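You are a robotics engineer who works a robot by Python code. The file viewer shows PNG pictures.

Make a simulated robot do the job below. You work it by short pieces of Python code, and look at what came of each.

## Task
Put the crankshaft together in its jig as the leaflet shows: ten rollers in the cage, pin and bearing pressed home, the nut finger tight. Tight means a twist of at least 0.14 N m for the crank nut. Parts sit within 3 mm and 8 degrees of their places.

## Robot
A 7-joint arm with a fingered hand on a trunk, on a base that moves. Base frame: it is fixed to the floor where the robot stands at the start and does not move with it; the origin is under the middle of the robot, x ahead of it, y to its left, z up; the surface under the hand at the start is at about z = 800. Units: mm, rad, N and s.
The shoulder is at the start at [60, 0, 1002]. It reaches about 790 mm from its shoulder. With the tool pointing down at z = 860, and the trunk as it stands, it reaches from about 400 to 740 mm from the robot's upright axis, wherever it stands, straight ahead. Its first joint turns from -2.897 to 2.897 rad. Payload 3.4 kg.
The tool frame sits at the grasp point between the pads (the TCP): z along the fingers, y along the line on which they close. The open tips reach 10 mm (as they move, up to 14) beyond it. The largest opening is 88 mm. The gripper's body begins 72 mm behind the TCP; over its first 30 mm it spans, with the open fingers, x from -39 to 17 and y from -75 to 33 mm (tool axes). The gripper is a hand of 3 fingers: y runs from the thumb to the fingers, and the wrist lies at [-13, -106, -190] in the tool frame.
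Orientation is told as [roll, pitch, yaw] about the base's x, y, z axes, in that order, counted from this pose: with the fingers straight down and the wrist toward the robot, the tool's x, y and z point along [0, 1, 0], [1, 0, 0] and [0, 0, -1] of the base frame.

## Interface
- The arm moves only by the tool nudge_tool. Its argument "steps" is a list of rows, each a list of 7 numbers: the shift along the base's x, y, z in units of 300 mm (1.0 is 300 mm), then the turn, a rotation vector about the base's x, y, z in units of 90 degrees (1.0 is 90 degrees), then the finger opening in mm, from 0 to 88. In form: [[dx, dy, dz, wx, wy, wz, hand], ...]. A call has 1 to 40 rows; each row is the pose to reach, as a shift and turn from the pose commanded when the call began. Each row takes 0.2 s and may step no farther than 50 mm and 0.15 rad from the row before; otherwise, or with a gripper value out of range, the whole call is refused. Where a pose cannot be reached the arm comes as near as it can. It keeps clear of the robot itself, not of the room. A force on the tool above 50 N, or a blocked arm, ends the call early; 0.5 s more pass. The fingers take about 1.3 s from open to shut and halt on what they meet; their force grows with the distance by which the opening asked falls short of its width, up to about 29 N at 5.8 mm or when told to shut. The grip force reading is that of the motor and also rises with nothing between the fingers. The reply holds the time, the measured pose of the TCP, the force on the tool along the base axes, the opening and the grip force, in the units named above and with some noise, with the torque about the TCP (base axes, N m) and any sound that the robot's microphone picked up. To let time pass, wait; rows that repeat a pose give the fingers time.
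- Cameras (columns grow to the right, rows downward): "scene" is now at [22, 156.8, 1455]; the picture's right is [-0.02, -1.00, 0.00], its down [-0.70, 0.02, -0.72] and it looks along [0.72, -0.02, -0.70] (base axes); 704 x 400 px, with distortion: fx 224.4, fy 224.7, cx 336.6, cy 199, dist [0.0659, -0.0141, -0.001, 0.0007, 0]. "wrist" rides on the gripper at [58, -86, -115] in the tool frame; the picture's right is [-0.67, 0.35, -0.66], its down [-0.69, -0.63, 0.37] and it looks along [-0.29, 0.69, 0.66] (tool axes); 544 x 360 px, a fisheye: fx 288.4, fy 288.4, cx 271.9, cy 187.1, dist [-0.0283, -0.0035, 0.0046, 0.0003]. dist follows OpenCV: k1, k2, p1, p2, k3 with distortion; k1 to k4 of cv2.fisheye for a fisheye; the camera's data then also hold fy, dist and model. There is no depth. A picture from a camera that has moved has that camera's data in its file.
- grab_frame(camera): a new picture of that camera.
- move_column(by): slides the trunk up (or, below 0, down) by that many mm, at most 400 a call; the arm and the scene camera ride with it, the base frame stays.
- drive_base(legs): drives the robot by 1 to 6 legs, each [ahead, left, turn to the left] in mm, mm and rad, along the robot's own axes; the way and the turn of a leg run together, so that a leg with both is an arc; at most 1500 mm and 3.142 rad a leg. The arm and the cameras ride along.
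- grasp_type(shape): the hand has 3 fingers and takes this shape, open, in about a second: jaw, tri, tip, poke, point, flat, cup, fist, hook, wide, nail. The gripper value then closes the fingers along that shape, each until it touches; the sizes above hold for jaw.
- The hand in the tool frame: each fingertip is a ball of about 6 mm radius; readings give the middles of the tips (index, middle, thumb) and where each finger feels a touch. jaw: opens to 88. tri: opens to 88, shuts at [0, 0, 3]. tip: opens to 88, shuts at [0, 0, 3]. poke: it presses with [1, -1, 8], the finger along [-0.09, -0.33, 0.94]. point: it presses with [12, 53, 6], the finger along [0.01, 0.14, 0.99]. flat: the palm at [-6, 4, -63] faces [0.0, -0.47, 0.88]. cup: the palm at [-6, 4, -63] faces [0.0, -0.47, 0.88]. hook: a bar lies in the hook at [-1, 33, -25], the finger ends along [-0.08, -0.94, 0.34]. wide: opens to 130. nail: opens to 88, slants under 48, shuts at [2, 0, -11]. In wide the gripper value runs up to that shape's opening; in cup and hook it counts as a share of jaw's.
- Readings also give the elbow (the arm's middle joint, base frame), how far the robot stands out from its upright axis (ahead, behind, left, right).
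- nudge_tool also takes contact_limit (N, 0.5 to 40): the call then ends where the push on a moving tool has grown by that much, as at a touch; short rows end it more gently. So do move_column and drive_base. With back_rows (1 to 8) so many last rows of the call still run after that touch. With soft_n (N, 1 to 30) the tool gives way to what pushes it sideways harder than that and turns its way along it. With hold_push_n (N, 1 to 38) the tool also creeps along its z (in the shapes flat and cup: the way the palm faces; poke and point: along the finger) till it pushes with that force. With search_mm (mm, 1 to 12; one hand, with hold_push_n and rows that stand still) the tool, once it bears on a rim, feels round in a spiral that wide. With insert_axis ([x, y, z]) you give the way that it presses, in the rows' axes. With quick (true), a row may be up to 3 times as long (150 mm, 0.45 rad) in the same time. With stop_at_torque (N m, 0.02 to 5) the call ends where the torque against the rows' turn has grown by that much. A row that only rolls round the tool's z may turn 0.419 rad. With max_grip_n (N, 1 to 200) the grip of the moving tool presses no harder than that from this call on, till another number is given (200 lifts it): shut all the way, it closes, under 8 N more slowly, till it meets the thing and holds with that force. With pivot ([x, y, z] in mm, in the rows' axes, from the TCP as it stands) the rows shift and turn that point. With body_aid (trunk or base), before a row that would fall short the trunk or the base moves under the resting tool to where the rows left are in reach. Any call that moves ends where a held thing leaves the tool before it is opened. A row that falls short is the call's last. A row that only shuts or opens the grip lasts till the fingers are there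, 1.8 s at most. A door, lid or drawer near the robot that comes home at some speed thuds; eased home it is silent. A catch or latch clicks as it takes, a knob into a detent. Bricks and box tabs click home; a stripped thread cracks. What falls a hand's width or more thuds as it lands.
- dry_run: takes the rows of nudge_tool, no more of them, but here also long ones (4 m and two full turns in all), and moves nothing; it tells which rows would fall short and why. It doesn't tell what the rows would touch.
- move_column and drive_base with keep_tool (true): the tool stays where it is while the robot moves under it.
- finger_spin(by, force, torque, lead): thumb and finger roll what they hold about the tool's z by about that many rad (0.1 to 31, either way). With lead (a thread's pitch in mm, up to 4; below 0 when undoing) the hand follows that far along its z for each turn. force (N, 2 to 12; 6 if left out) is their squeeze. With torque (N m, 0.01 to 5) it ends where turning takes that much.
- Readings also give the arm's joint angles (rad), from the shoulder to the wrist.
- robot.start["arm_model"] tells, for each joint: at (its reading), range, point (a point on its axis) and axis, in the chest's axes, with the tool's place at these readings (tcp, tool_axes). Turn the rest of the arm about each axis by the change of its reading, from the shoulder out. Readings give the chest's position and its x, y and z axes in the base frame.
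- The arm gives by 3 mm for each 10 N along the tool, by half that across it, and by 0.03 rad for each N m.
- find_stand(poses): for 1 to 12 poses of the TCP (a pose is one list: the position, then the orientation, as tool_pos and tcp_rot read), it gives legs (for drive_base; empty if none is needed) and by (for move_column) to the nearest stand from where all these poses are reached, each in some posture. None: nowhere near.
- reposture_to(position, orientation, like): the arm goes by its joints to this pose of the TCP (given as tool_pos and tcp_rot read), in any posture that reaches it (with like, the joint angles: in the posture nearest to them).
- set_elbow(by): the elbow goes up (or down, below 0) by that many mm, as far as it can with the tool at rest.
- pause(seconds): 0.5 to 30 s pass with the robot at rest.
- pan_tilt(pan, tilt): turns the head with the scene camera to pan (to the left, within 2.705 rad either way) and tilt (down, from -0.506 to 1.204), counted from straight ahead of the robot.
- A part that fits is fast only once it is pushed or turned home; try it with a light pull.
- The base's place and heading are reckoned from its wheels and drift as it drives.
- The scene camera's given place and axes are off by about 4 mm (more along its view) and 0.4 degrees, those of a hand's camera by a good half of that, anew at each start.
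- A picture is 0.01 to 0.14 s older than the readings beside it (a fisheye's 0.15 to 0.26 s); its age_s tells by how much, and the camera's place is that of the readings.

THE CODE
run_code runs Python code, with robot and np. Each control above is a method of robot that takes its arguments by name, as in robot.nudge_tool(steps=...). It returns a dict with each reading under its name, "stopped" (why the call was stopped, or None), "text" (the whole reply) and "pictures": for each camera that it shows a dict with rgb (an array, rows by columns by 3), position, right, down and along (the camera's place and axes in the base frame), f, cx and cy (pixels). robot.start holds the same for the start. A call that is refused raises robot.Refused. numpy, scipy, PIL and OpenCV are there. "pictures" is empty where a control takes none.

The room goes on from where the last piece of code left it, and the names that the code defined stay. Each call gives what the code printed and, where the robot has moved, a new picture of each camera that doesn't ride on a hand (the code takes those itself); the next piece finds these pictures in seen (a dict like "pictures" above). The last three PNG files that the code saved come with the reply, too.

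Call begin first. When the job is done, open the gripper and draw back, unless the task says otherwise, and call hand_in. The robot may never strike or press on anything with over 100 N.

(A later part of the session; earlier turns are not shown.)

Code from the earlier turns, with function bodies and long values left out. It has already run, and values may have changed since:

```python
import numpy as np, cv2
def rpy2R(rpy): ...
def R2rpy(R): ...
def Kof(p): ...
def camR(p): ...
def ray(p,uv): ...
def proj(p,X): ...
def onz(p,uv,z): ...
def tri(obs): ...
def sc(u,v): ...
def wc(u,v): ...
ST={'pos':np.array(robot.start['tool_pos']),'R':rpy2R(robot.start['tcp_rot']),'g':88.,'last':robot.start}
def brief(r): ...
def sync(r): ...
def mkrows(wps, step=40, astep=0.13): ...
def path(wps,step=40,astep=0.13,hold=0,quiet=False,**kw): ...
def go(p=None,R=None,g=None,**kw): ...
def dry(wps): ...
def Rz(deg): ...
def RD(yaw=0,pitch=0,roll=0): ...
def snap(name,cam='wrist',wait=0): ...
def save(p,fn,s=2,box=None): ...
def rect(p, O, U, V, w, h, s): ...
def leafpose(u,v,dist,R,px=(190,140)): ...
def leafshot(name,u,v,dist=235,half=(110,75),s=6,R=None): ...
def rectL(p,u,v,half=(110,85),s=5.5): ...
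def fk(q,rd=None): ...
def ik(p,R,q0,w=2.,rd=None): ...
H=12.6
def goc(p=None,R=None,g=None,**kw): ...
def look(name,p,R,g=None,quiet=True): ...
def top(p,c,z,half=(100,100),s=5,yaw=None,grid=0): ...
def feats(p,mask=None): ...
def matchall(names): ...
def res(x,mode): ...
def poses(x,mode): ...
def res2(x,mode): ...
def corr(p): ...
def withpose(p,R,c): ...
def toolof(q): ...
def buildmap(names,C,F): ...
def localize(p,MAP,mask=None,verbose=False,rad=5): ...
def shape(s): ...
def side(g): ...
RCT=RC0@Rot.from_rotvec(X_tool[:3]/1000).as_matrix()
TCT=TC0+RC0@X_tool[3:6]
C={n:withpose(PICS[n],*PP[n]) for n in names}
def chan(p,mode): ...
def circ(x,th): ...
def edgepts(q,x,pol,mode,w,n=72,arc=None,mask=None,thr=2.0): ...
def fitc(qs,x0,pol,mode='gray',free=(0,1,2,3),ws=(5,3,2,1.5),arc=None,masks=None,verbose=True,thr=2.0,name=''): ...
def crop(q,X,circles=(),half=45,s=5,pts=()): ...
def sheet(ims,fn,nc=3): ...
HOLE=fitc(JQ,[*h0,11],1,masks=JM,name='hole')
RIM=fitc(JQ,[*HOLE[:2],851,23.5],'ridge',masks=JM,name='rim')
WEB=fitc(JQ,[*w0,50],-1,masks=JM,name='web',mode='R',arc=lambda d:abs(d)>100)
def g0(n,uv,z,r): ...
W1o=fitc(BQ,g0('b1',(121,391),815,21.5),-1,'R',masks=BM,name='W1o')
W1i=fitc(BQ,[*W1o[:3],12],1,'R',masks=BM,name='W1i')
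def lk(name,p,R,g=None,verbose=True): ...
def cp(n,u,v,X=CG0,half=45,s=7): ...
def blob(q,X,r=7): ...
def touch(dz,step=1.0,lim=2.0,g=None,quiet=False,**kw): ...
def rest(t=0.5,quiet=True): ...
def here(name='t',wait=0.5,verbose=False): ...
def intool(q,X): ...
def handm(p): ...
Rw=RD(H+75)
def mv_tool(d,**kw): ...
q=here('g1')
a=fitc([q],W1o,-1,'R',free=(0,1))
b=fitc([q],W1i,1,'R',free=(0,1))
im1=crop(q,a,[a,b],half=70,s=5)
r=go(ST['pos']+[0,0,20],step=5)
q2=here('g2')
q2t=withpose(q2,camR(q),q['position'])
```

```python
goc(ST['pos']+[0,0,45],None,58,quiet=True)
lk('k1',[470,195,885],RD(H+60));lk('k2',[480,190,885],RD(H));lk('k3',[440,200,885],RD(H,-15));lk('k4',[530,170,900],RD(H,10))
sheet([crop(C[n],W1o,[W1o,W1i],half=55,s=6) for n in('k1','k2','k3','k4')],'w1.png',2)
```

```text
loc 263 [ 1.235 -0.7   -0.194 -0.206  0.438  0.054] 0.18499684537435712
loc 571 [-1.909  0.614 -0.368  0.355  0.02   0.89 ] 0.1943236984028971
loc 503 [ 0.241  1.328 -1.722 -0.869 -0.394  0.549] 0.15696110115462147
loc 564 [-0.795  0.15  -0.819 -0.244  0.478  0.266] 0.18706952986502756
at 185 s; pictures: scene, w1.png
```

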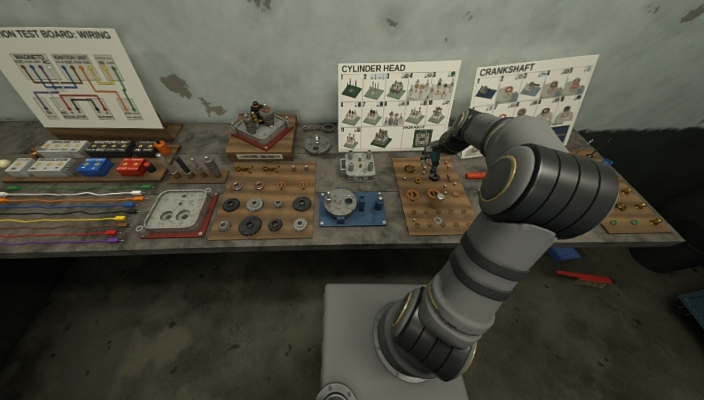

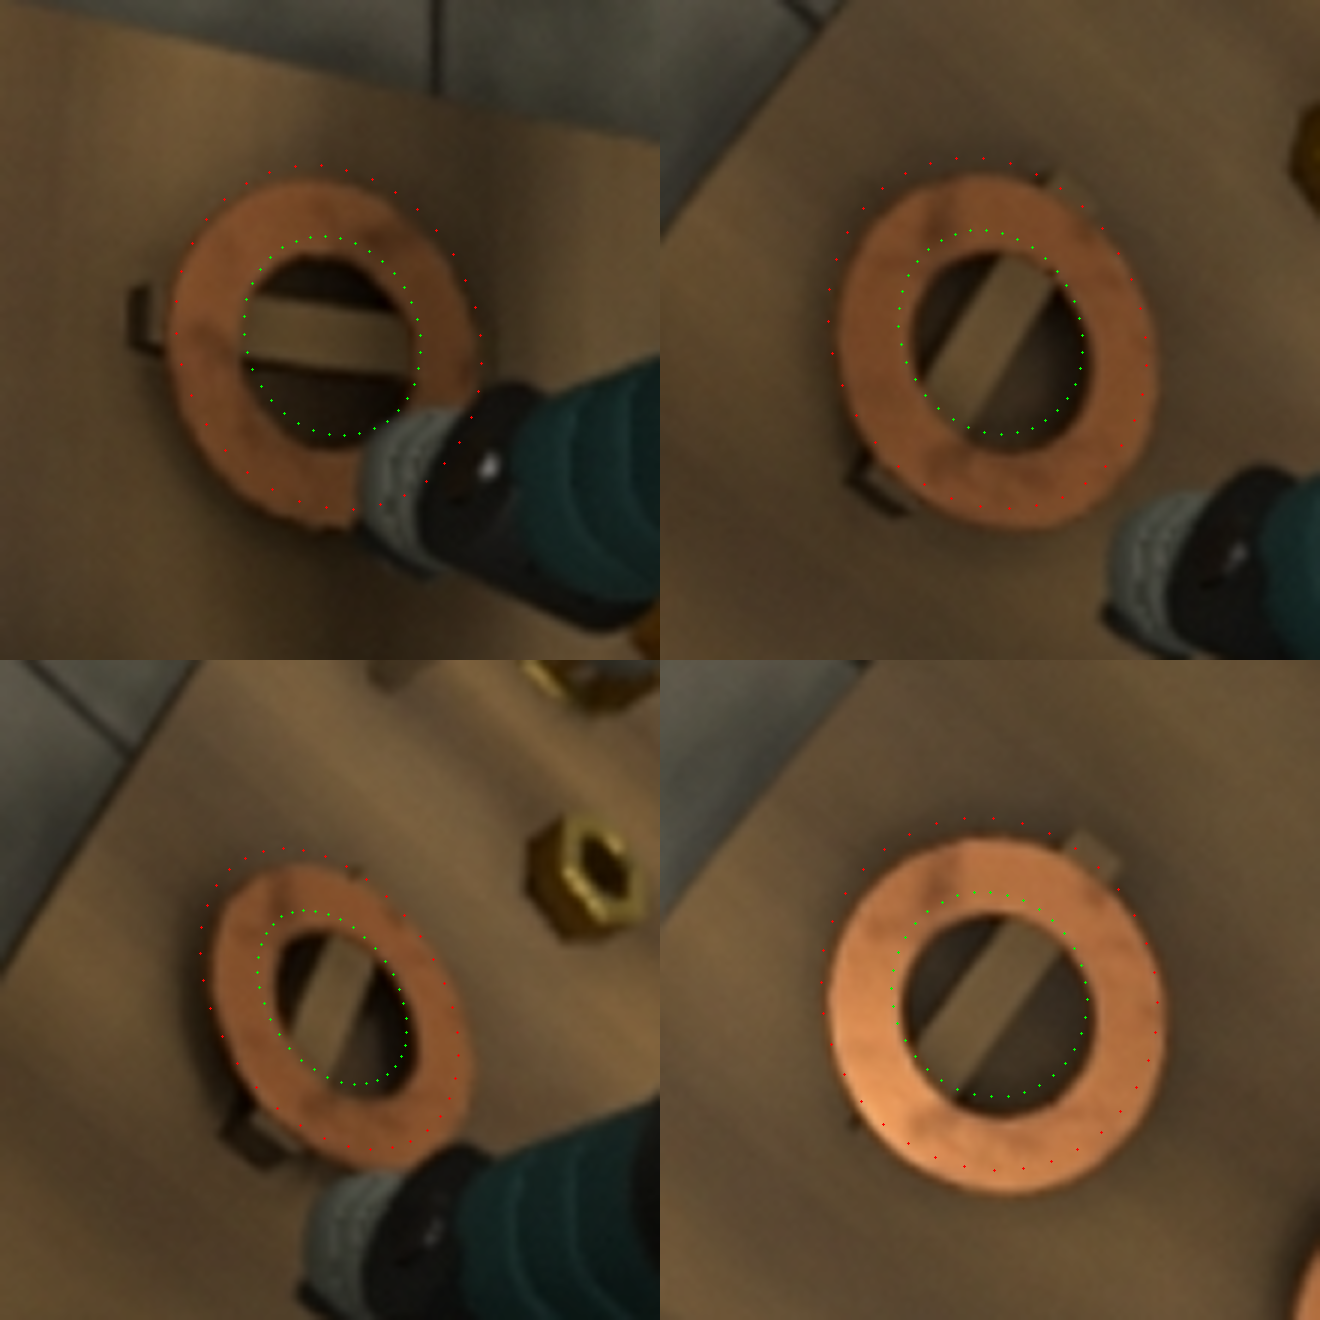

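```python
KQ=[C[n] for n in('k1','k2','k3','k4')]
W1o=fitc(KQ,W1o+[0.6,-2.6,0,0],-1,'R',name='W1o');W1i=fitc(KQ,[*W1o[:3],12.5],1,'R',name='W1i')
far=lambda d:abs(d)>110;near=lambda d:abs(d)<70
for nm,arc in(('far',far),('near',near)):
    fitc(KQ[:3],W1o,-1,'R',free=(3,),arc=arc,name='o '+nm);fitc(KQ[:3],W1i,1,'R',free=(3,),arc=arc,name='i '+nm)
# bar edges at several heights
ims=[]
for z in(811,812,813,814):
    a=top(C['k1'],W1o,z,(16,16),10);b=top(C['k4'],W1o,z,(16,16),10)
    ims.append(np.vstack([a[:160],b[160:]]))
sheet(ims,'w1.png',4)
goc([435,195,880],RD(H+90),quiet=True)
shape('nail');goc([435,195,825],RD(H+90),46,quiet=True)
r=go([435,195,810],step=2,contact_limit=2)
r=touch(12,0.7,2.0,quiet=True);r=rest();print(r['tool_pos'],r['mean force'],r['fingertips'],r.get('touch'))
q=here(verbose=True);print(toolof(q)[0]);save(q,'w2.png',6,(170,150,330,330))
goc(ST['pos']+[0,0,30],RD(H+90))
```

```text
W1o [479.641 192.755 815.429  21.633] n 276 med 0.13
W1i [479.558 192.74  815.311  12.464] n 288 med 0.24
o far [479.641 192.755 815.429  21.717] n 75 med 0.13
i far [479.558 192.74  815.311  12.338] n 84 med 0.25
o near [479.641 192.755 815.429  21.66 ] n 84 med 0.25
i near [479.558 192.74  815.311  12.396] n 84 med 0.24
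stopped=None | clock=192.3 | tool_pos=[434.6, 197.0, 810.8] | tcp_rot=[-0.001, 0.001, 1.79] | ft_force=[0.5, 0.1, -0.3] | ft_torque=[0.0, -0.01, 0.0] | finger_gap=47.5 | grip_force=0.0 {"joints allow a turn about the tool's z of": [6.283, -1.92]}
stopped=stopped in row 17: the force on the tool changed by as much as was asked; the commanded pose now lies on the row's line, as far along as the tool got | clock=196.1 | tool_pos=[434.3, 195.7, 802.0] | tcp_rot=[-0.001, 0.001, 1.79] | ft_force=[0.1, -0.4, 1.0] | ft_torque=[-0.04, -0.01, 0.0] | finger_gap=44.9 | grip_force=0.0 {'touch': [None, None, [-2.9, -26.2, -4.6]], "joints allow a turn about the tool's z of": [6.283, -1.92], 'stopped in row 17': "the force on the tool changed by as much as was asked; the commanded pose now lies on the row's line, as far along as the tool got"}
[434.3, 195.7, 802.0] [-0.09, -0.37, 0.5] [[0.3, 29.1, -11.4], [-7.9, -3.8, -38.6], [0.5, -30.0, -10.5]] [None, None, [-3.0, -26.5, -3.8]]
loc 17 [ 2.645  0.776 -1.287 -0.629 -0.058 -0.668] 0.3613317459685783
[433.615 195.833 801.252]
stopped=None | clock=197.8 | tool_pos=[435.7, 196.2, 832.6] | tcp_rot=[-0.001, 0.001, 1.79] | ft_force=[-0.1, 0.1, -0.4] | ft_torque=[-0.03, -0.06, 0.02] | finger_gap=46.1 | grip_force=0.1 {"joints allow a turn about the tool's z of": [6.283, -1.92]}
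at 198 s; pictures: scene, w1.png, w2.png
```

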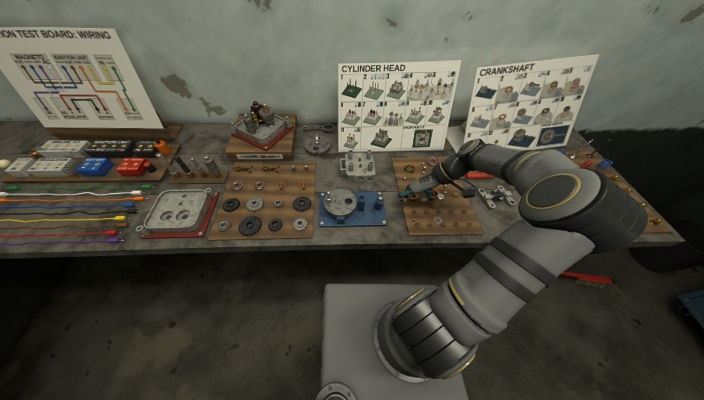

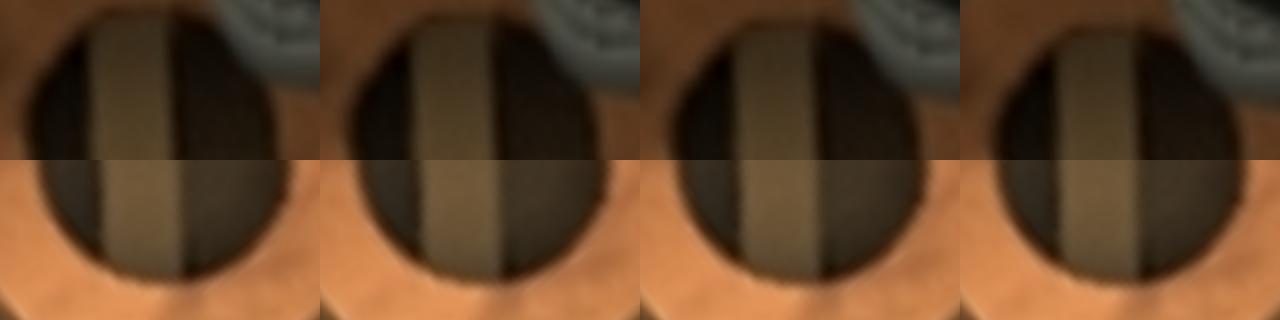

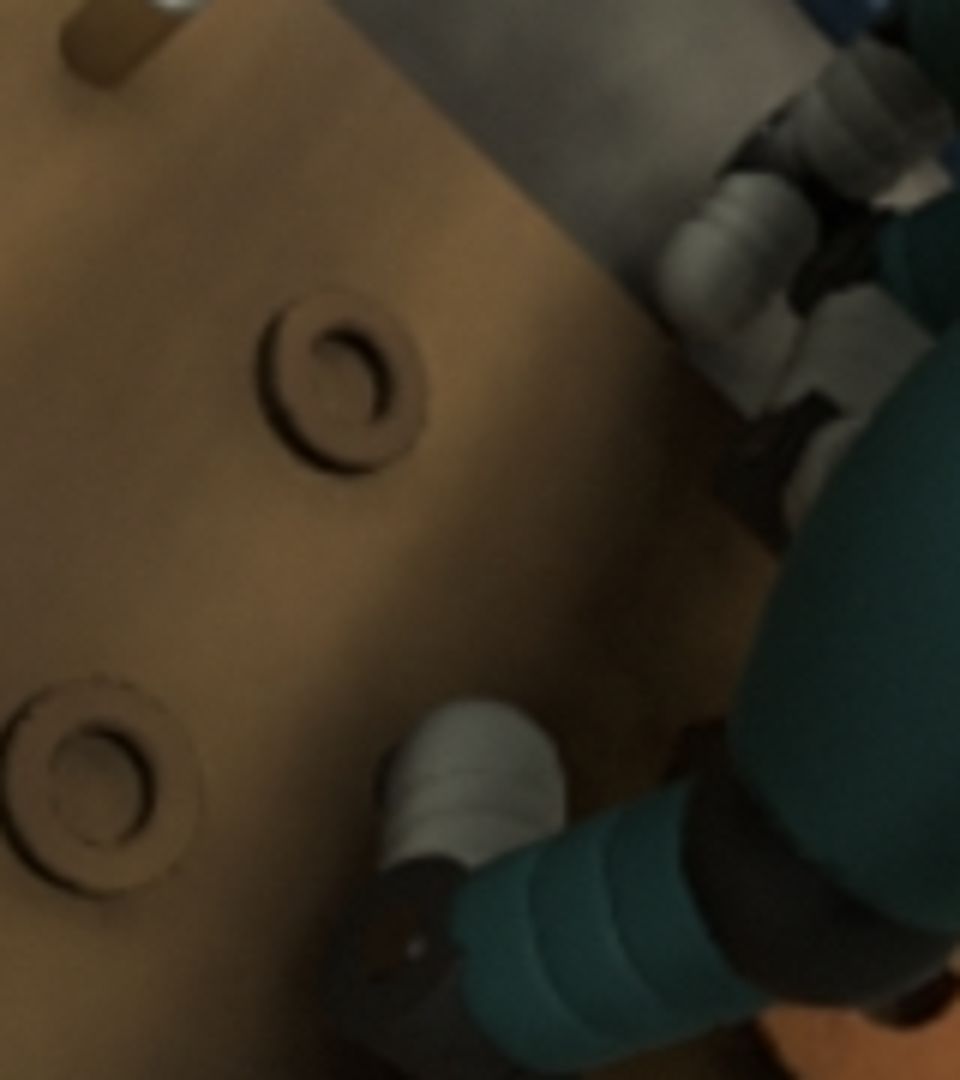

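```python
Rw=RD(H+80)
goc([W1o[0],W1o[1],835],Rw,47,quiet=True)
goc([W1o[0],W1o[1],818],Rw,quiet=True)
q=here(verbose=True)
a=fitc([q],W1o,-1,'R',free=(0,1,2));b=fitc([q],W1i,1,'R',free=(0,1,2))
d=(intool(q,a)+intool(q,b))/2;print(d,ST['last']['tool_pos'],ST['last']['fingertips'])
r=mv_tool([d[0],d[1],0]+np.array([0,0,ST['pos'][2]-808.4]),step=1.5,contact_limit=2)
q=here(verbose=True)
a=fitc([q],W1o,-1,'R',free=(0,1,2));b=fitc([q],W1i,1,'R',free=(0,1,2))
print(intool(q,a),intool(q,b),toolof(q)[0],ST['last']['tool_pos'],ST['last']['fingertips'])
sheet([crop(q,a,[a,b],half=80,s=6,pts=[toolof(q)[0]])],'w1.png',1)
```

```text
loc 21 [-1.783  0.182  0.916 -0.139  0.255  1.436] 0.2759766828296506
 [479.49  191.285 817.515  21.633] n 66 med 0.14
 [479.875 192.354 816.472  12.464] n 72 med 0.19
[-0.8   -1.148  3.51 ] [478.8, 193.2, 819.8] [[0.3, 29.1, -11.4], [-7.9, -3.8, -38.6], [0.1, -30.0, -10.8]]
stopped=None | clock=201.7 | tool_pos=[481.8, 190.5, 808.3] | tcp_rot=[0.001, 0.003, 1.618] | ft_force=[0.0, -0.6, 0.0] | ft_torque=[-0.02, -0.01, -0.02] | finger_gap=46.1 | grip_force=0.0 {"joints allow a turn about the tool's z of": [6.283, -1.92]}
loc 18 [-0.778 -0.956  0.031 -1.541  0.564  1.445] 0.3815289461401079
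 [479.218 190.982 816.857  21.633] n 63 med 0.13
 [480.175 192.82  814.871  12.464] n 72 med 0.22
[ 1.187 -0.307 -7.453] [ 0.146  1.493 -5.475] [480.396 191.312 809.404] [481.8, 190.4, 808.2] [[0.3, 29.1, -11.4], [-7.9, -3.8, -38.6], [0.1, -30.0, -10.8]]
at 202 s; pictures: scene, w1.png
```

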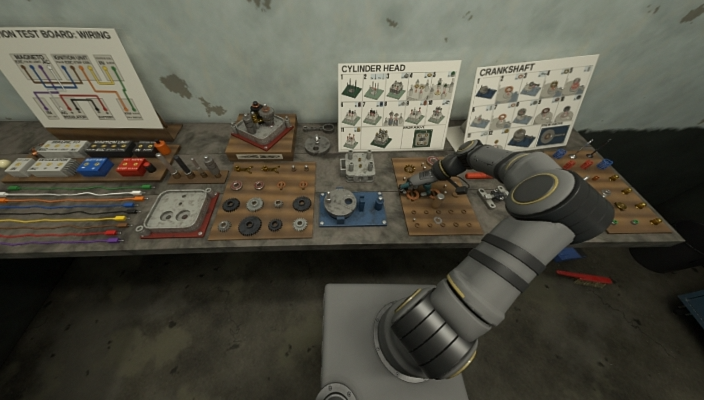

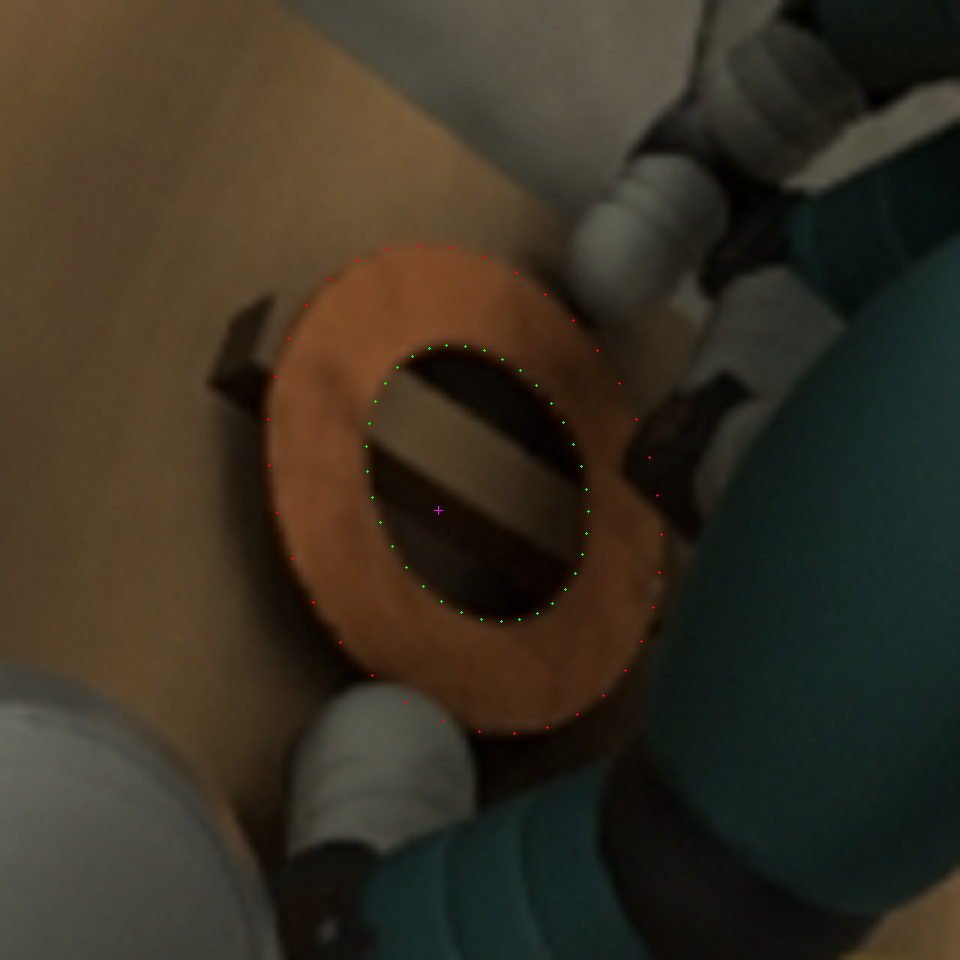

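```python
r=go(g=28,max_grip_n=4,hold=3);print(r['fingertips'])
q=here('g1');print(ST['last']['finger_gap'],ST['last'].get('touch'))
sheet([crop(q,a,[a,b],half=80,s=6,pts=[toolof(q)[0]])],'w1.png',1)
```

```text
stopped=None | clock=203.5 | tool_pos=[481.8, 190.4, 808.6] | tcp_rot=[0.001, 0.003, 1.618] | ft_force=[1.0, 0.1, 1.9] | ft_torque=[0.01, -0.01, 0.0] | finger_gap=37.7 | grip_force=4.0 {'mean force': [0.2, -0.08, 0.97], 'touch': [[-0.3, 21.3, -5.4], None, [0.9, -22.2, -5.8]], "joints allow a turn about the tool's z of": [6.283, -1.92]}
[[1.0, 23.5, -11.2], [-7.7, -3.2, -45.2], [0.4, -26.6, -10.6]]
37.2 [[0.2, 20.8, -5.0], None, [1.4, -21.7, -5.7]]
at 204 s; pictures: scene, w1.png
```

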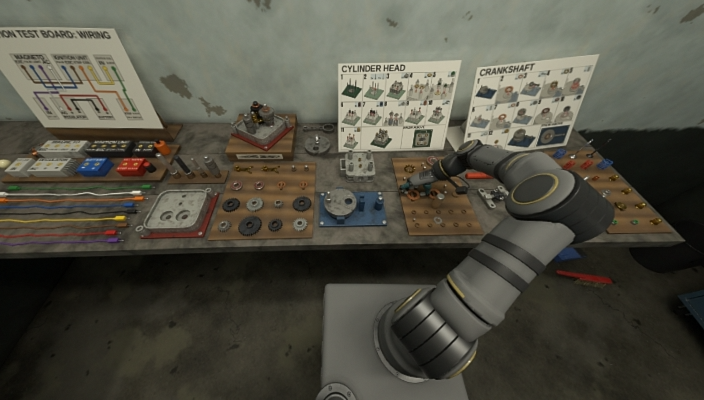

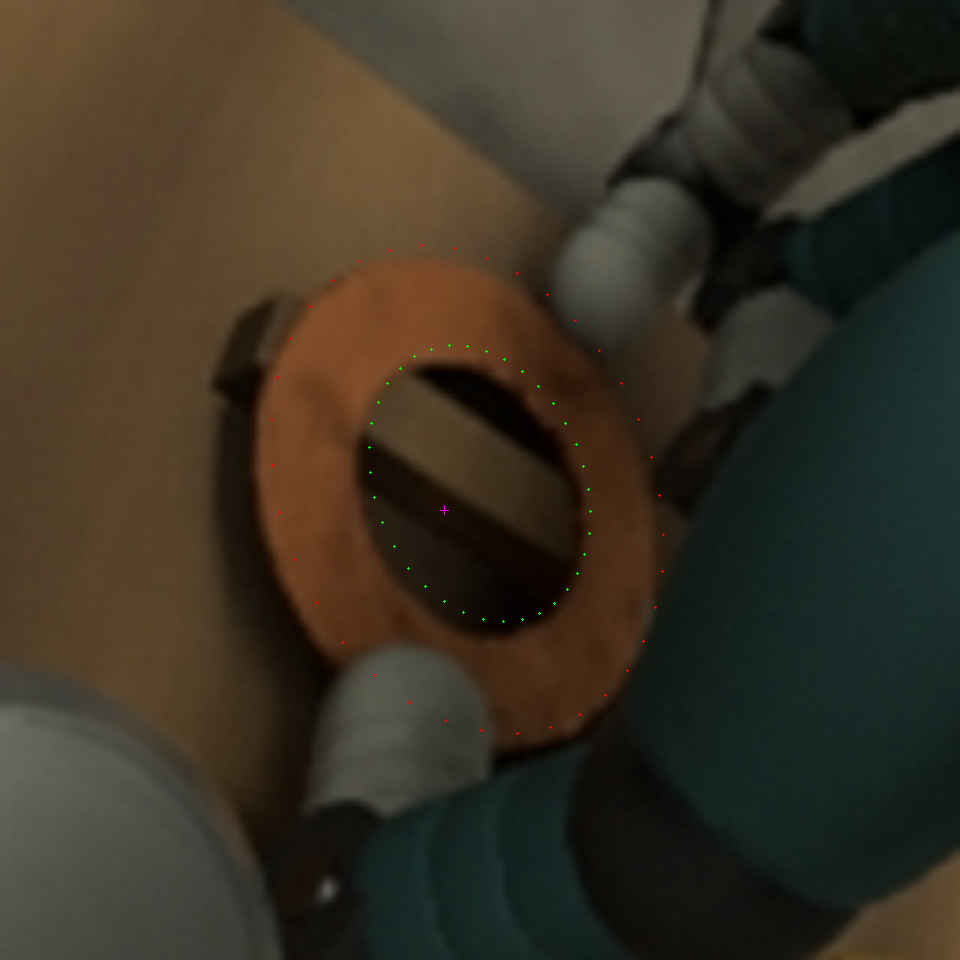

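```python
r=go(ST['pos']+[0,0,4],step=2)
q2=here('g2');print(ST['last']['finger_gap'],ST['last'].get('touch'))
def tcam(p):return withpose(p,np.diag([1,-1,-1.])@RCT,np.diag([1,-1,-1.])@TCT)   # tool frame with z up: (x,-y,-z)
FL=np.array([1,-1,-1.])
t1=tcam(C['g1']);t2=tcam(q2)
a=fitc([t1],[0,1,6.4,21.7],-1,'R',free=(0,1));b=fitc([t1],[0,1,6.4,12.5],1,'R',free=(0,1))
sheet([crop(t,a,[a,b],half=60,s=6) for t in(t1,t2)],'w1.png',2)
```

```text
stopped=None | clock=204.9 | tool_pos=[479.5, 192.7, 812.7] | tcp_rot=[0.001, 0.003, 1.618] | ft_force=[0.0, -0.1, 0.3] | ft_torque=[-0.01, 0.0, -0.01] | finger_gap=37.1 | grip_force=3.5 {'touch': [[1.3, 20.8, -5.2], None, [0.4, -21.9, -5.5]], "joints allow a turn about the tool's z of": [1.745, -1.92]}
37.1 [[1.3, 21.5, -5.1], None, [0.5, -21.9, -5.0]]
 [ 1.148  1.872  6.4   21.7  ] n 65 med 0.26
 [ 1.21  1.4   6.4  12.5 ] n 72 med 0.24
at 205 s; pictures: scene, w1.png
```

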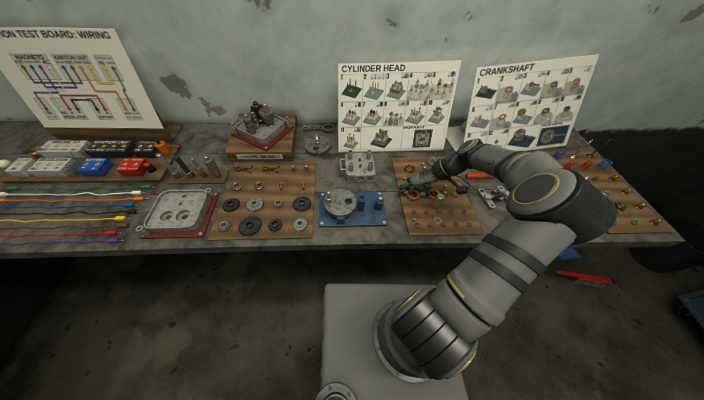

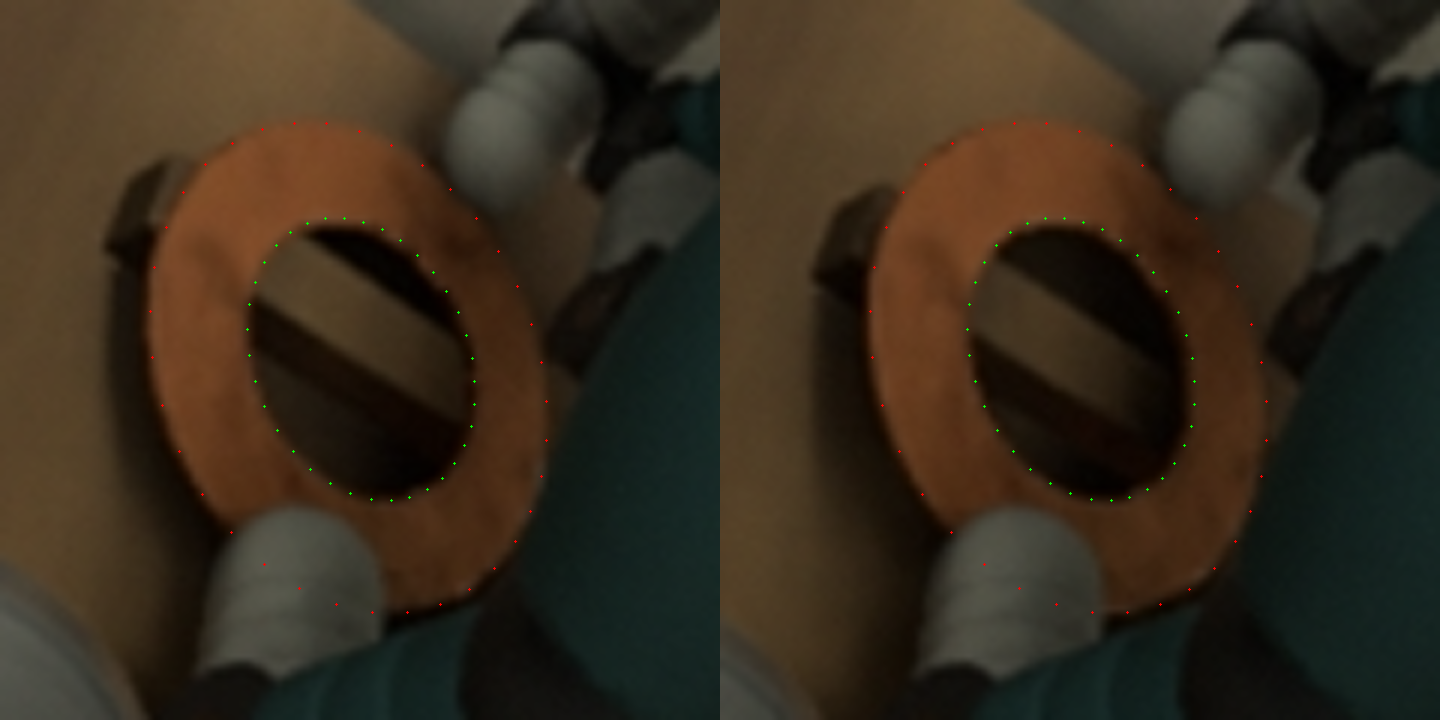

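```python
def at(X,d,R): return np.array(X[:3],float)-R@np.array(d,float)
dW=np.array([1.2,-1.5,-6.4])
r=go([480,195,900],step=10,quiet=True)
r=path([([440,290,905],RD(H+30),None),(at([*HOLE[:2],895],dW,RD(H)),RD(H),None)],step=15,astep=0.1)
r=goc(at([*HOLE[:2],866],dW,RD(H)),step=6)
q=here('p1',verbose=True);t=tcam(q)
a=fitc([t],a,-1,'red',free=(0,1));b=fitc([t],b,1,'red',free=(0,1))
w=fitc([q],WEB,-1,'R',free=(0,1),arc=lambda d:abs(d)>60,ws=(2,1.5))
print('hole in tool',intool(q,HOLE),ST['last']['finger_gap'])
sheet([crop(t,a,[a,b],half=90,s=4),crop(q,HOLE,[HOLE,RIM,WEB],half=90,s=4)],'w1.png',2)
```

```text
stopped=None | clock=211.7 | tool_pos=[381.2, 398.2, 888.7] | tcp_rot=[0.0, 0.002, 0.217] | ft_force=[0.3, 0.3, 0.3] | ft_torque=[-0.01, 0.01, 0.02] | finger_gap=36.5 | grip_force=2.9 {'touch': [[0.3, 22.2, -4.7], None, [1.1, -21.9, -6.4]], "joints allow a turn about the tool's z of": [3.142, -0.175]}
stopped=None | clock=213.0 | tool_pos=[379.9, 398.3, 860.9] | tcp_rot=[0.0, 0.003, 0.219] | ft_force=[0.1, 0.6, 0.2] | ft_torque=[-0.01, -0.01, 0.02] | finger_gap=36.5 | grip_force=3.3 {'touch': [[2.6, 22.1, -4.9], None, [1.4, -22.0, -6.0]], "joints allow a turn about the tool's z of": [3.316, -0.175]}
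loc 504 [-1.138  0.141  0.388  0.264 -0.335  0.364] 0.14216887184215476
 [ 1.41   1.394  6.4   21.7  ] n 64 med 0.27
 [ 0.882  0.876  6.4   12.5  ] n 47 med 0.13
 [374.554 424.18  850.514  51.337] n 16 med 0.12
hole in tool [ 0.363 -0.809 10.325] 36.5
at 213 s; pictures: scene, w1.png
```

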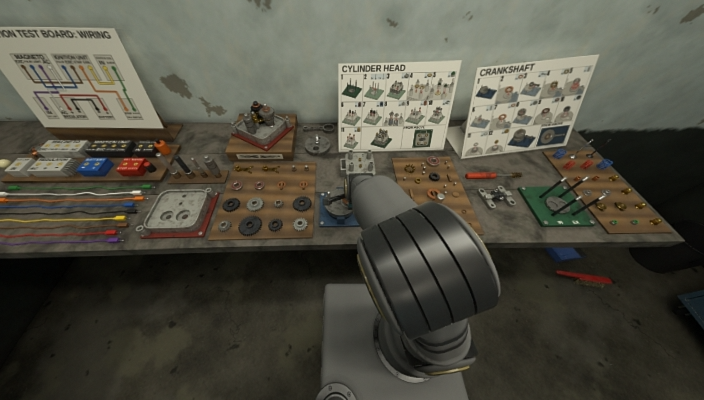

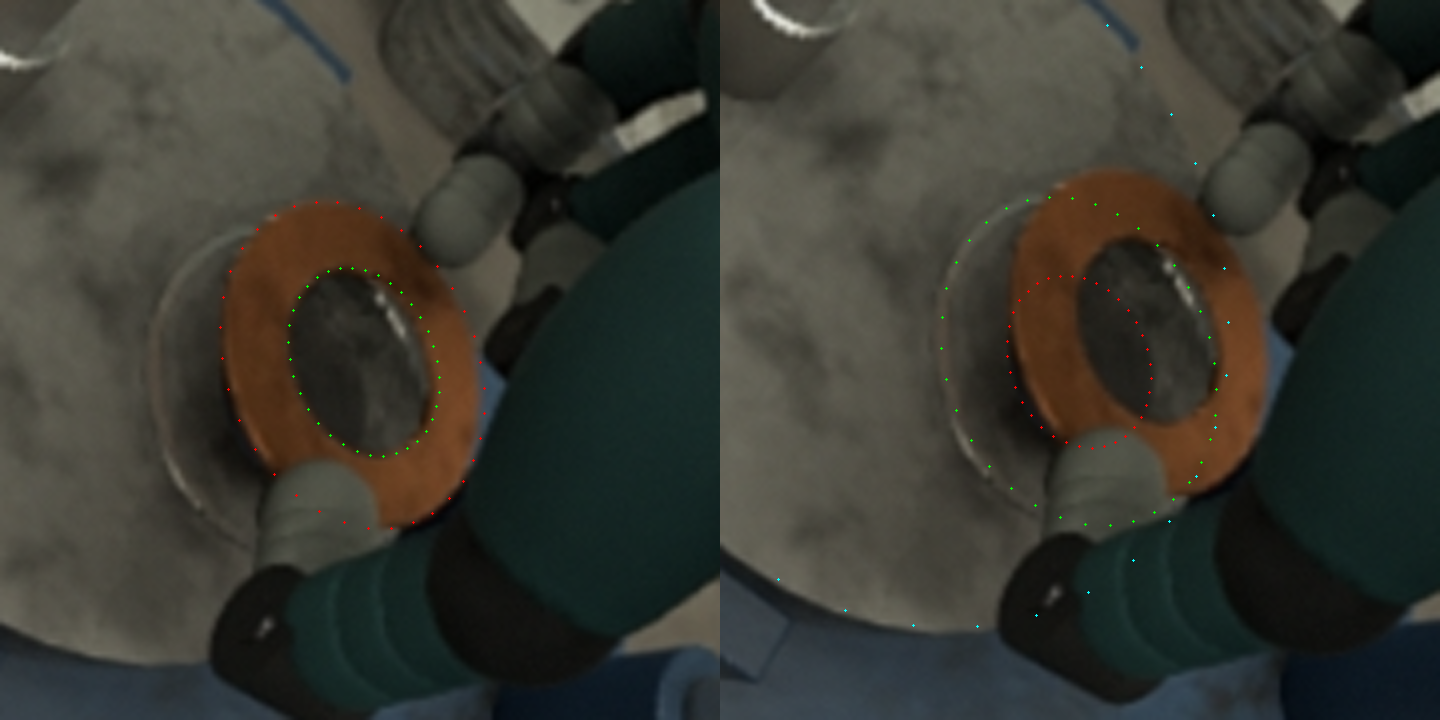

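```python
dW=np.array([1.1,-1.1,-6.4])
def servo(X,d,zt,MAPfix=None,tol=0.35,n=4,step=2,lim=2.5,name='t',fn=None):
    # bring tool point d over world X (xy), with the TCP at height zt
    for i in range(n):
        q=here(name) if fn is None else fn()
        t,R=toolof(q);e=np.array(X[:3],float)-(t+R@d);e[2]=zt-t[2]
        print(' servo err',e)
        if np.hypot(e[0],e[1])<tol and abs(e[2])<1.0:return q
        r=go(ST['pos']+e,step=step,contact_limit=lim,quiet=True)
        if r['stopped']:break
    q=here(name);t,R=toolof(q);e=np.array(X[:3],float)-(t+R@d);e[2]=zt-t[2];print(' servo end',e)
    return q
q=servo(HOLE,dW,849.5,n=5)
t=tcam(q);a=fitc([t],a,-1,'red',free=(0,1));b=fitc([t],b,1,'red',free=(0,1))
sheet([crop(t,a,[a,b],half=70,s=5),crop(q,HOLE,[HOLE,RIM,WEB],half=70,s=5)],'w1.png',2)
```

```text
servo err [  0.036  -0.599 -10.812]
 servo err [-0.139 -0.369  1.312]
 servo err [-0.285  0.062 -0.827]
 [ 1.46   1.331  6.4   21.7  ] n 64 med 0.39
 [ 0.957  0.912  6.4   12.5  ] n 45 med 0.14
at 217 s; pictures: scene, w1.png
```

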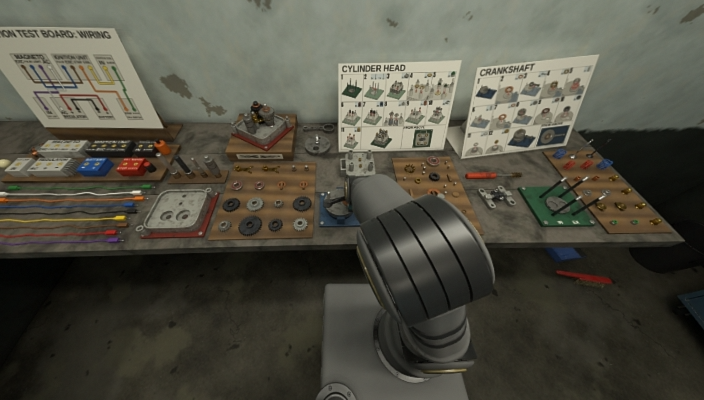

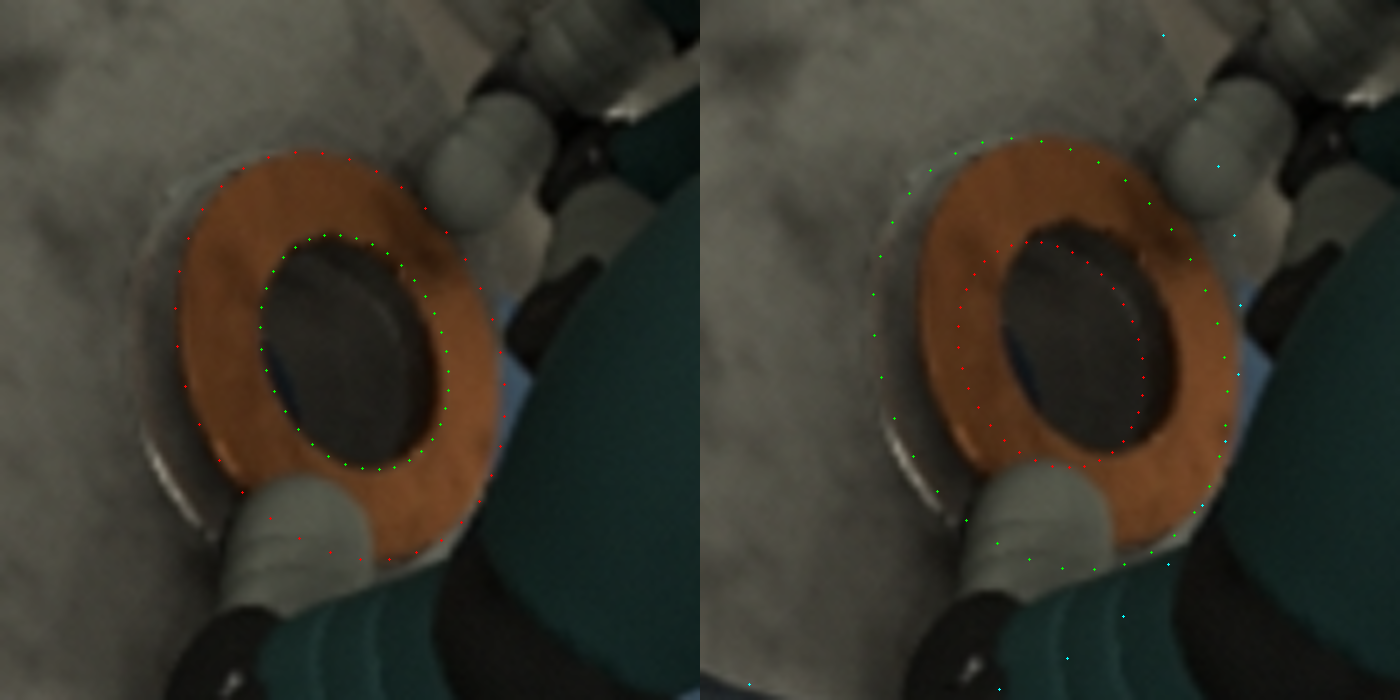

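```python
r=touch(4,0.6,1.5)
q=here();t,R=toolof(q);print(t,HOLE[:3]-(t+R@dW),ST['last']['mean force'],ST['last'].get('touch'))
e=HOLE[:3]-(t+R@dW)
if np.hypot(*e[:2])<0.8:
    r=go(g=46,hold=2)
    r=go(ST['pos']+[0,0,30],step=8,quiet=True)
    q=lk('p2',[430,370,930],RD(H,15));q3=lk('p3',[380,385,890],RD(H))
    a=fitc([q,q3],[*HOLE[:2],852,21.7],-1,'red');b=fitc([q,q3],[*HOLE[:2],852,12.5],1,'red')
    sheet([crop(x,HOLE,[a,b,RIM],half=55,s=6) for x in(q,q3)],'w1.png',2)
```

```text
stopped=stopped in row 7: the force on the tool changed by as much as was asked; the commanded pose now lies on the row's line, as far along as the tool got | clock=219.5 | tool_pos=[383.0, 396.7, 846.5] | tcp_rot=[0.002, 0.002, 0.219] | ft_force=[0.3, -0.4, 1.6] | ft_torque=[0.01, -0.03, 0.02] | finger_gap=37.0 | grip_force=2.9 {'touch': [[1.5, 22.5, -5.5], None, [0.7, -21.5, -6.4]], "joints allow a turn about the tool's z of": [3.316, 0.0], 'stopped in row 7': "the force on the tool changed by as much as was asked; the commanded pose now lies on the row's line, as far along as the tool got"}
stopped=stopped in row 7: the force on the tool changed by as much as was asked; the commanded pose now lies on the row's line, as far along as the tool got | clock=219.5 | tool_pos=[383.0, 396.7, 846.5] | tcp_rot=[0.002, 0.002, 0.219] | ft_force=[0.3, -0.4, 1.6] | ft_torque=[0.01, -0.03, 0.02] | finger_gap=37.0 | grip_force=2.9 {'touch': [[1.5, 22.5, -5.5], None, [0.7, -21.5, -6.4]], "joints allow a turn about the tool's z of": [3.316, 0.0], 'stopped in row 7': "the force on the tool changed by as much as was asked; the commanded pose now lies on the row's line, as far along as the tool got"}
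[383.059 396.623 847.562] [-1.148  0.506 -4.085] [0.03, -0.25, 0.41] [[1.7, 21.5, -5.8], None, [1.2, -22.0, -6.2]]
at 220 s; pictures: scene
```

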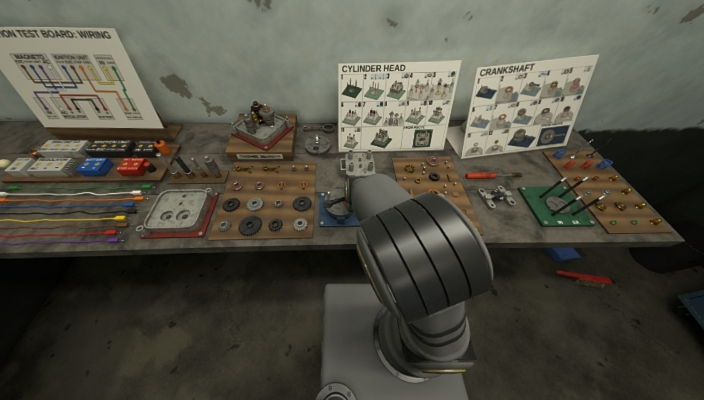

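```python
q=servo(HOLE,dW,848.6,n=6,tol=0.4)
t,R=toolof(q);e=HOLE[:3]-(t+R@dW)
if np.hypot(*e[:2])<0.6:
    r=go(g=46,hold=2)
    r=go(ST['pos']+[0,0,30],step=8,quiet=True)
    q=lk('p2',[430,370,930],RD(H,15));q3=lk('p3',[380,385,890],RD(H))
    a=fitc([q,q3],[*HOLE[:2],852,21.7],-1,'red');b=fitc([q,q3],[*HOLE[:2],852,12.5],1,'red')
    sheet([crop(x,HOLE,[a,b,RIM],half=55,s=6) for x in(q,q3)],'w1.png',2)
```

```text
servo err [-0.707  0.252  0.893]
 servo err [ 0.77  -0.104  0.045]
 servo err [-0.101  0.019  0.278]
stopped=None | clock=224.4 | tool_pos=[380.9, 398.2, 847.8] | tcp_rot=[0.002, 0.003, 0.219] | ft_force=[0.0, 0.0, 0.0] | ft_torque=[-0.01, -0.02, 0.0] | finger_gap=47.1 | grip_force=0.1 {'mean force': [0.14, -0.12, 0.24], "joints allow a turn about the tool's z of": [3.316, 0.0]}
loc 774 [-0.964  1.033  0.09   0.087  0.163  0.454] 0.12457076797892341
loc 550 [-0.721 -0.453  0.576  0.39  -0.962  0.71 ] 0.14193706570326015
 [380.846 398.047 851.705  21.744] n 144 med 0.12
 [380.979 398.049 851.531  12.285] n 144 med 0.12
at 229 s; pictures: scene, w1.png
```

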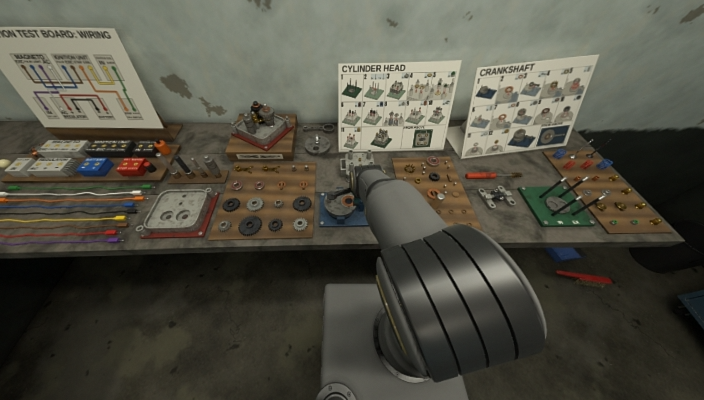

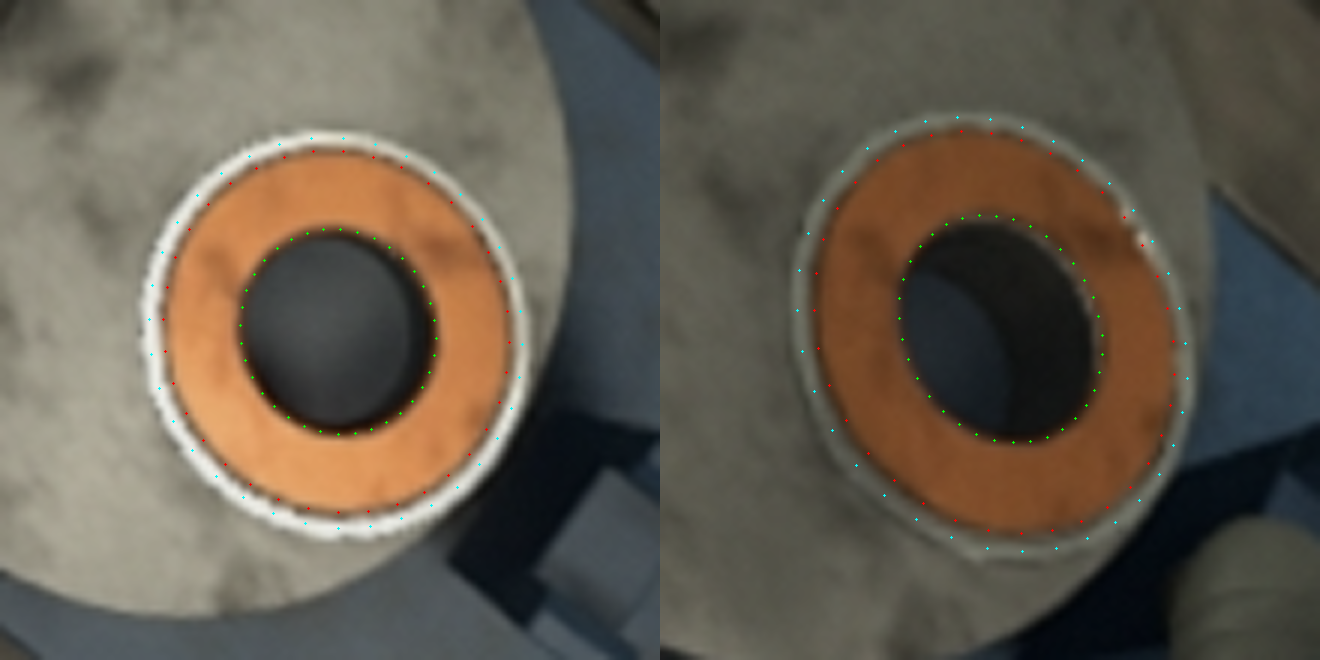

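```python
goc([420,390,980],RD(H),quiet=True)
lk('r1',[600,500,1000],RD(H+5,-10))
print(ST['last']['joint angles'])
lk('r2',[600,590,1000],RD(H+5,-15))
print(ST['last']['joint angles'])
save(C['r1'],'w1.png');save(C['r2'],'w2.png')
```

```text
loc 176 [ 0.167  0.451  4.027 -1.396 -1.325  0.522] 0.20401940947539288
[2.313, -0.78, 2.217, 1.157, 0.707, 0.648, -0.147]
loc 52 [-6.79   0.586  0.156  0.075 -0.979 -0.182] 0.24620066518858377
[2.274, -1.002, 2.126, 0.852, 0.689, 0.686, 0.131]
at 234 s; pictures: scene, w1.png, w2.png
```

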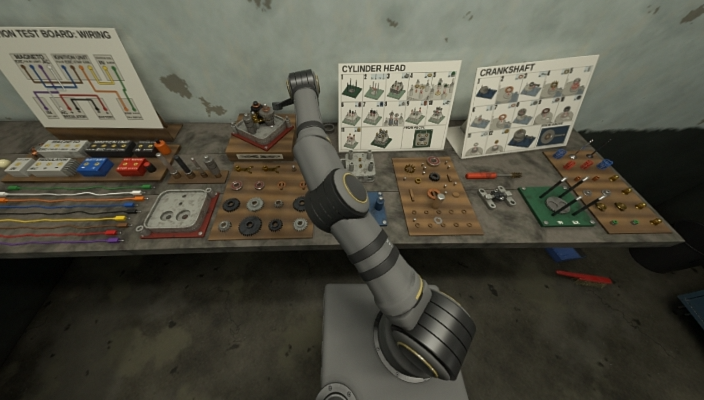

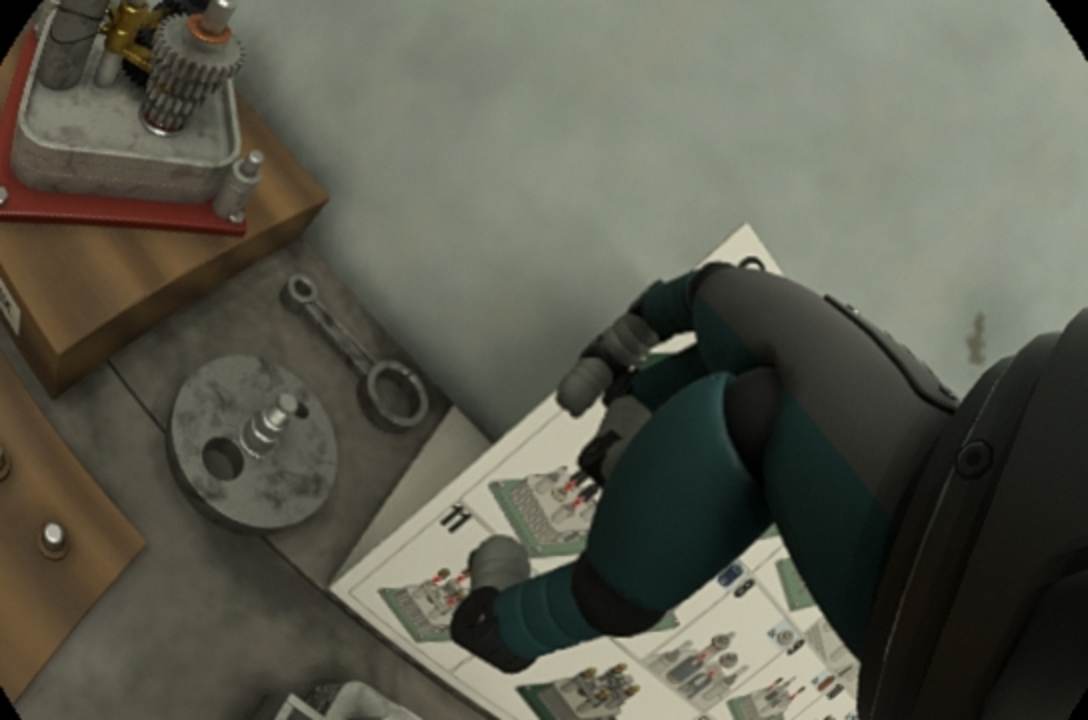

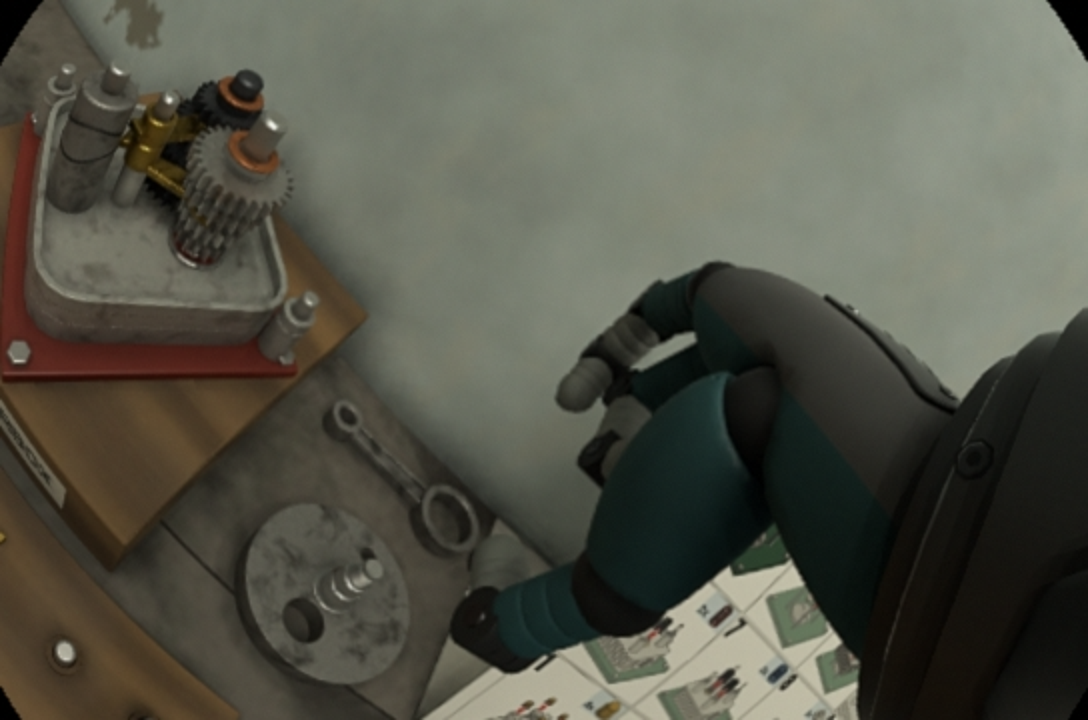

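```python
def T2(a,b,n1='r1',n2='r2'):
    X,e=tri([(C[n1],wc(*a)),(C[n2],wc(*b))]);return X,np.abs(e).max()
AB=Rz(H).T
def ab(X):return AB@np.array(X[:3])
for nm,a,b in[('small end',(301,291),(345,415)),('big end',(395,392),(450,517)),('shaft top',(288,405),(373,570)),('web hole',(223,458),(303,620)),('box far top',(329,199),(367,316)),('box near top',(61,357),(124,548)),('box near bot',(54,396),(109,570)),('gearbox post',(255,159),(309,299)),('gearbox shaft',(222,3),(272,124)),('leaf foot back',(455,406),(497,518))]:
    X,e=T2(a,b);print(nm,X,ab(X),e)
for nm,uv in[('wall1',(312,250)),('wall2',(440,388)),('leaf BL',(330,587))]:
    X=onz(C['r1'],wc(*uv),800);print(nm,X,ab(X))
X,e=tri([(C['r1'],wc(748,222)),(C['j2'],(290,10))]);
print(onz(C['r1'],wc(748,222),1065),ab(onz(C['r1'],wc(748,222),1065)))
print(ab([*ST['last']['robot x, y, heading'][:2],0]),ab(HOLE))
```

```text
small end [750.151 657.768 810.867] [875.573 478.286 810.867] 0.2
big end [764.931 560.981 820.697] [868.883 380.607 820.697] 0.2
shaft top [653.435 576.526 860.677] [763.463 420.099 860.677] 0.1
web hole [624.912 575.749 821.555] [735.458 425.563 821.555] 0.0
box far top [781.894 704.333 850.562] [916.709 516.806 850.562] 0.3
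box near top [556.921 649.338 847.493] [685.157 512.211 847.493] 0.4
box near bot [556.268 650.535 806.394] [684.781 513.522 806.394] 0.1
gearbox post [685.175 703.364 900.914] [822.107 536.958 900.914] 0.1
gearbox shaft [648.76  757.644 966.169] [798.411 597.875 966.169] 0.4
leaf foot back [828.367 530.469 802.905] [924.136 336.991 802.905] 0.3
wall1 [792.471 694.36  800.   ] [924.856 504.766 800.   ]
wall2 [829.986 549.046 800.   ] [929.768 354.767 800.   ]
leaf BL [646.537 485.279 800.   ] [736.827 332.554 800.   ]
[ 798.025  520.56  1065.   ] [ 892.362  333.939 1065.   ]
[ 32.7   189.839   0.   ] [458.262 305.353 849.88 ]
at 234 s; pictures: none, as the robot has not moved
```

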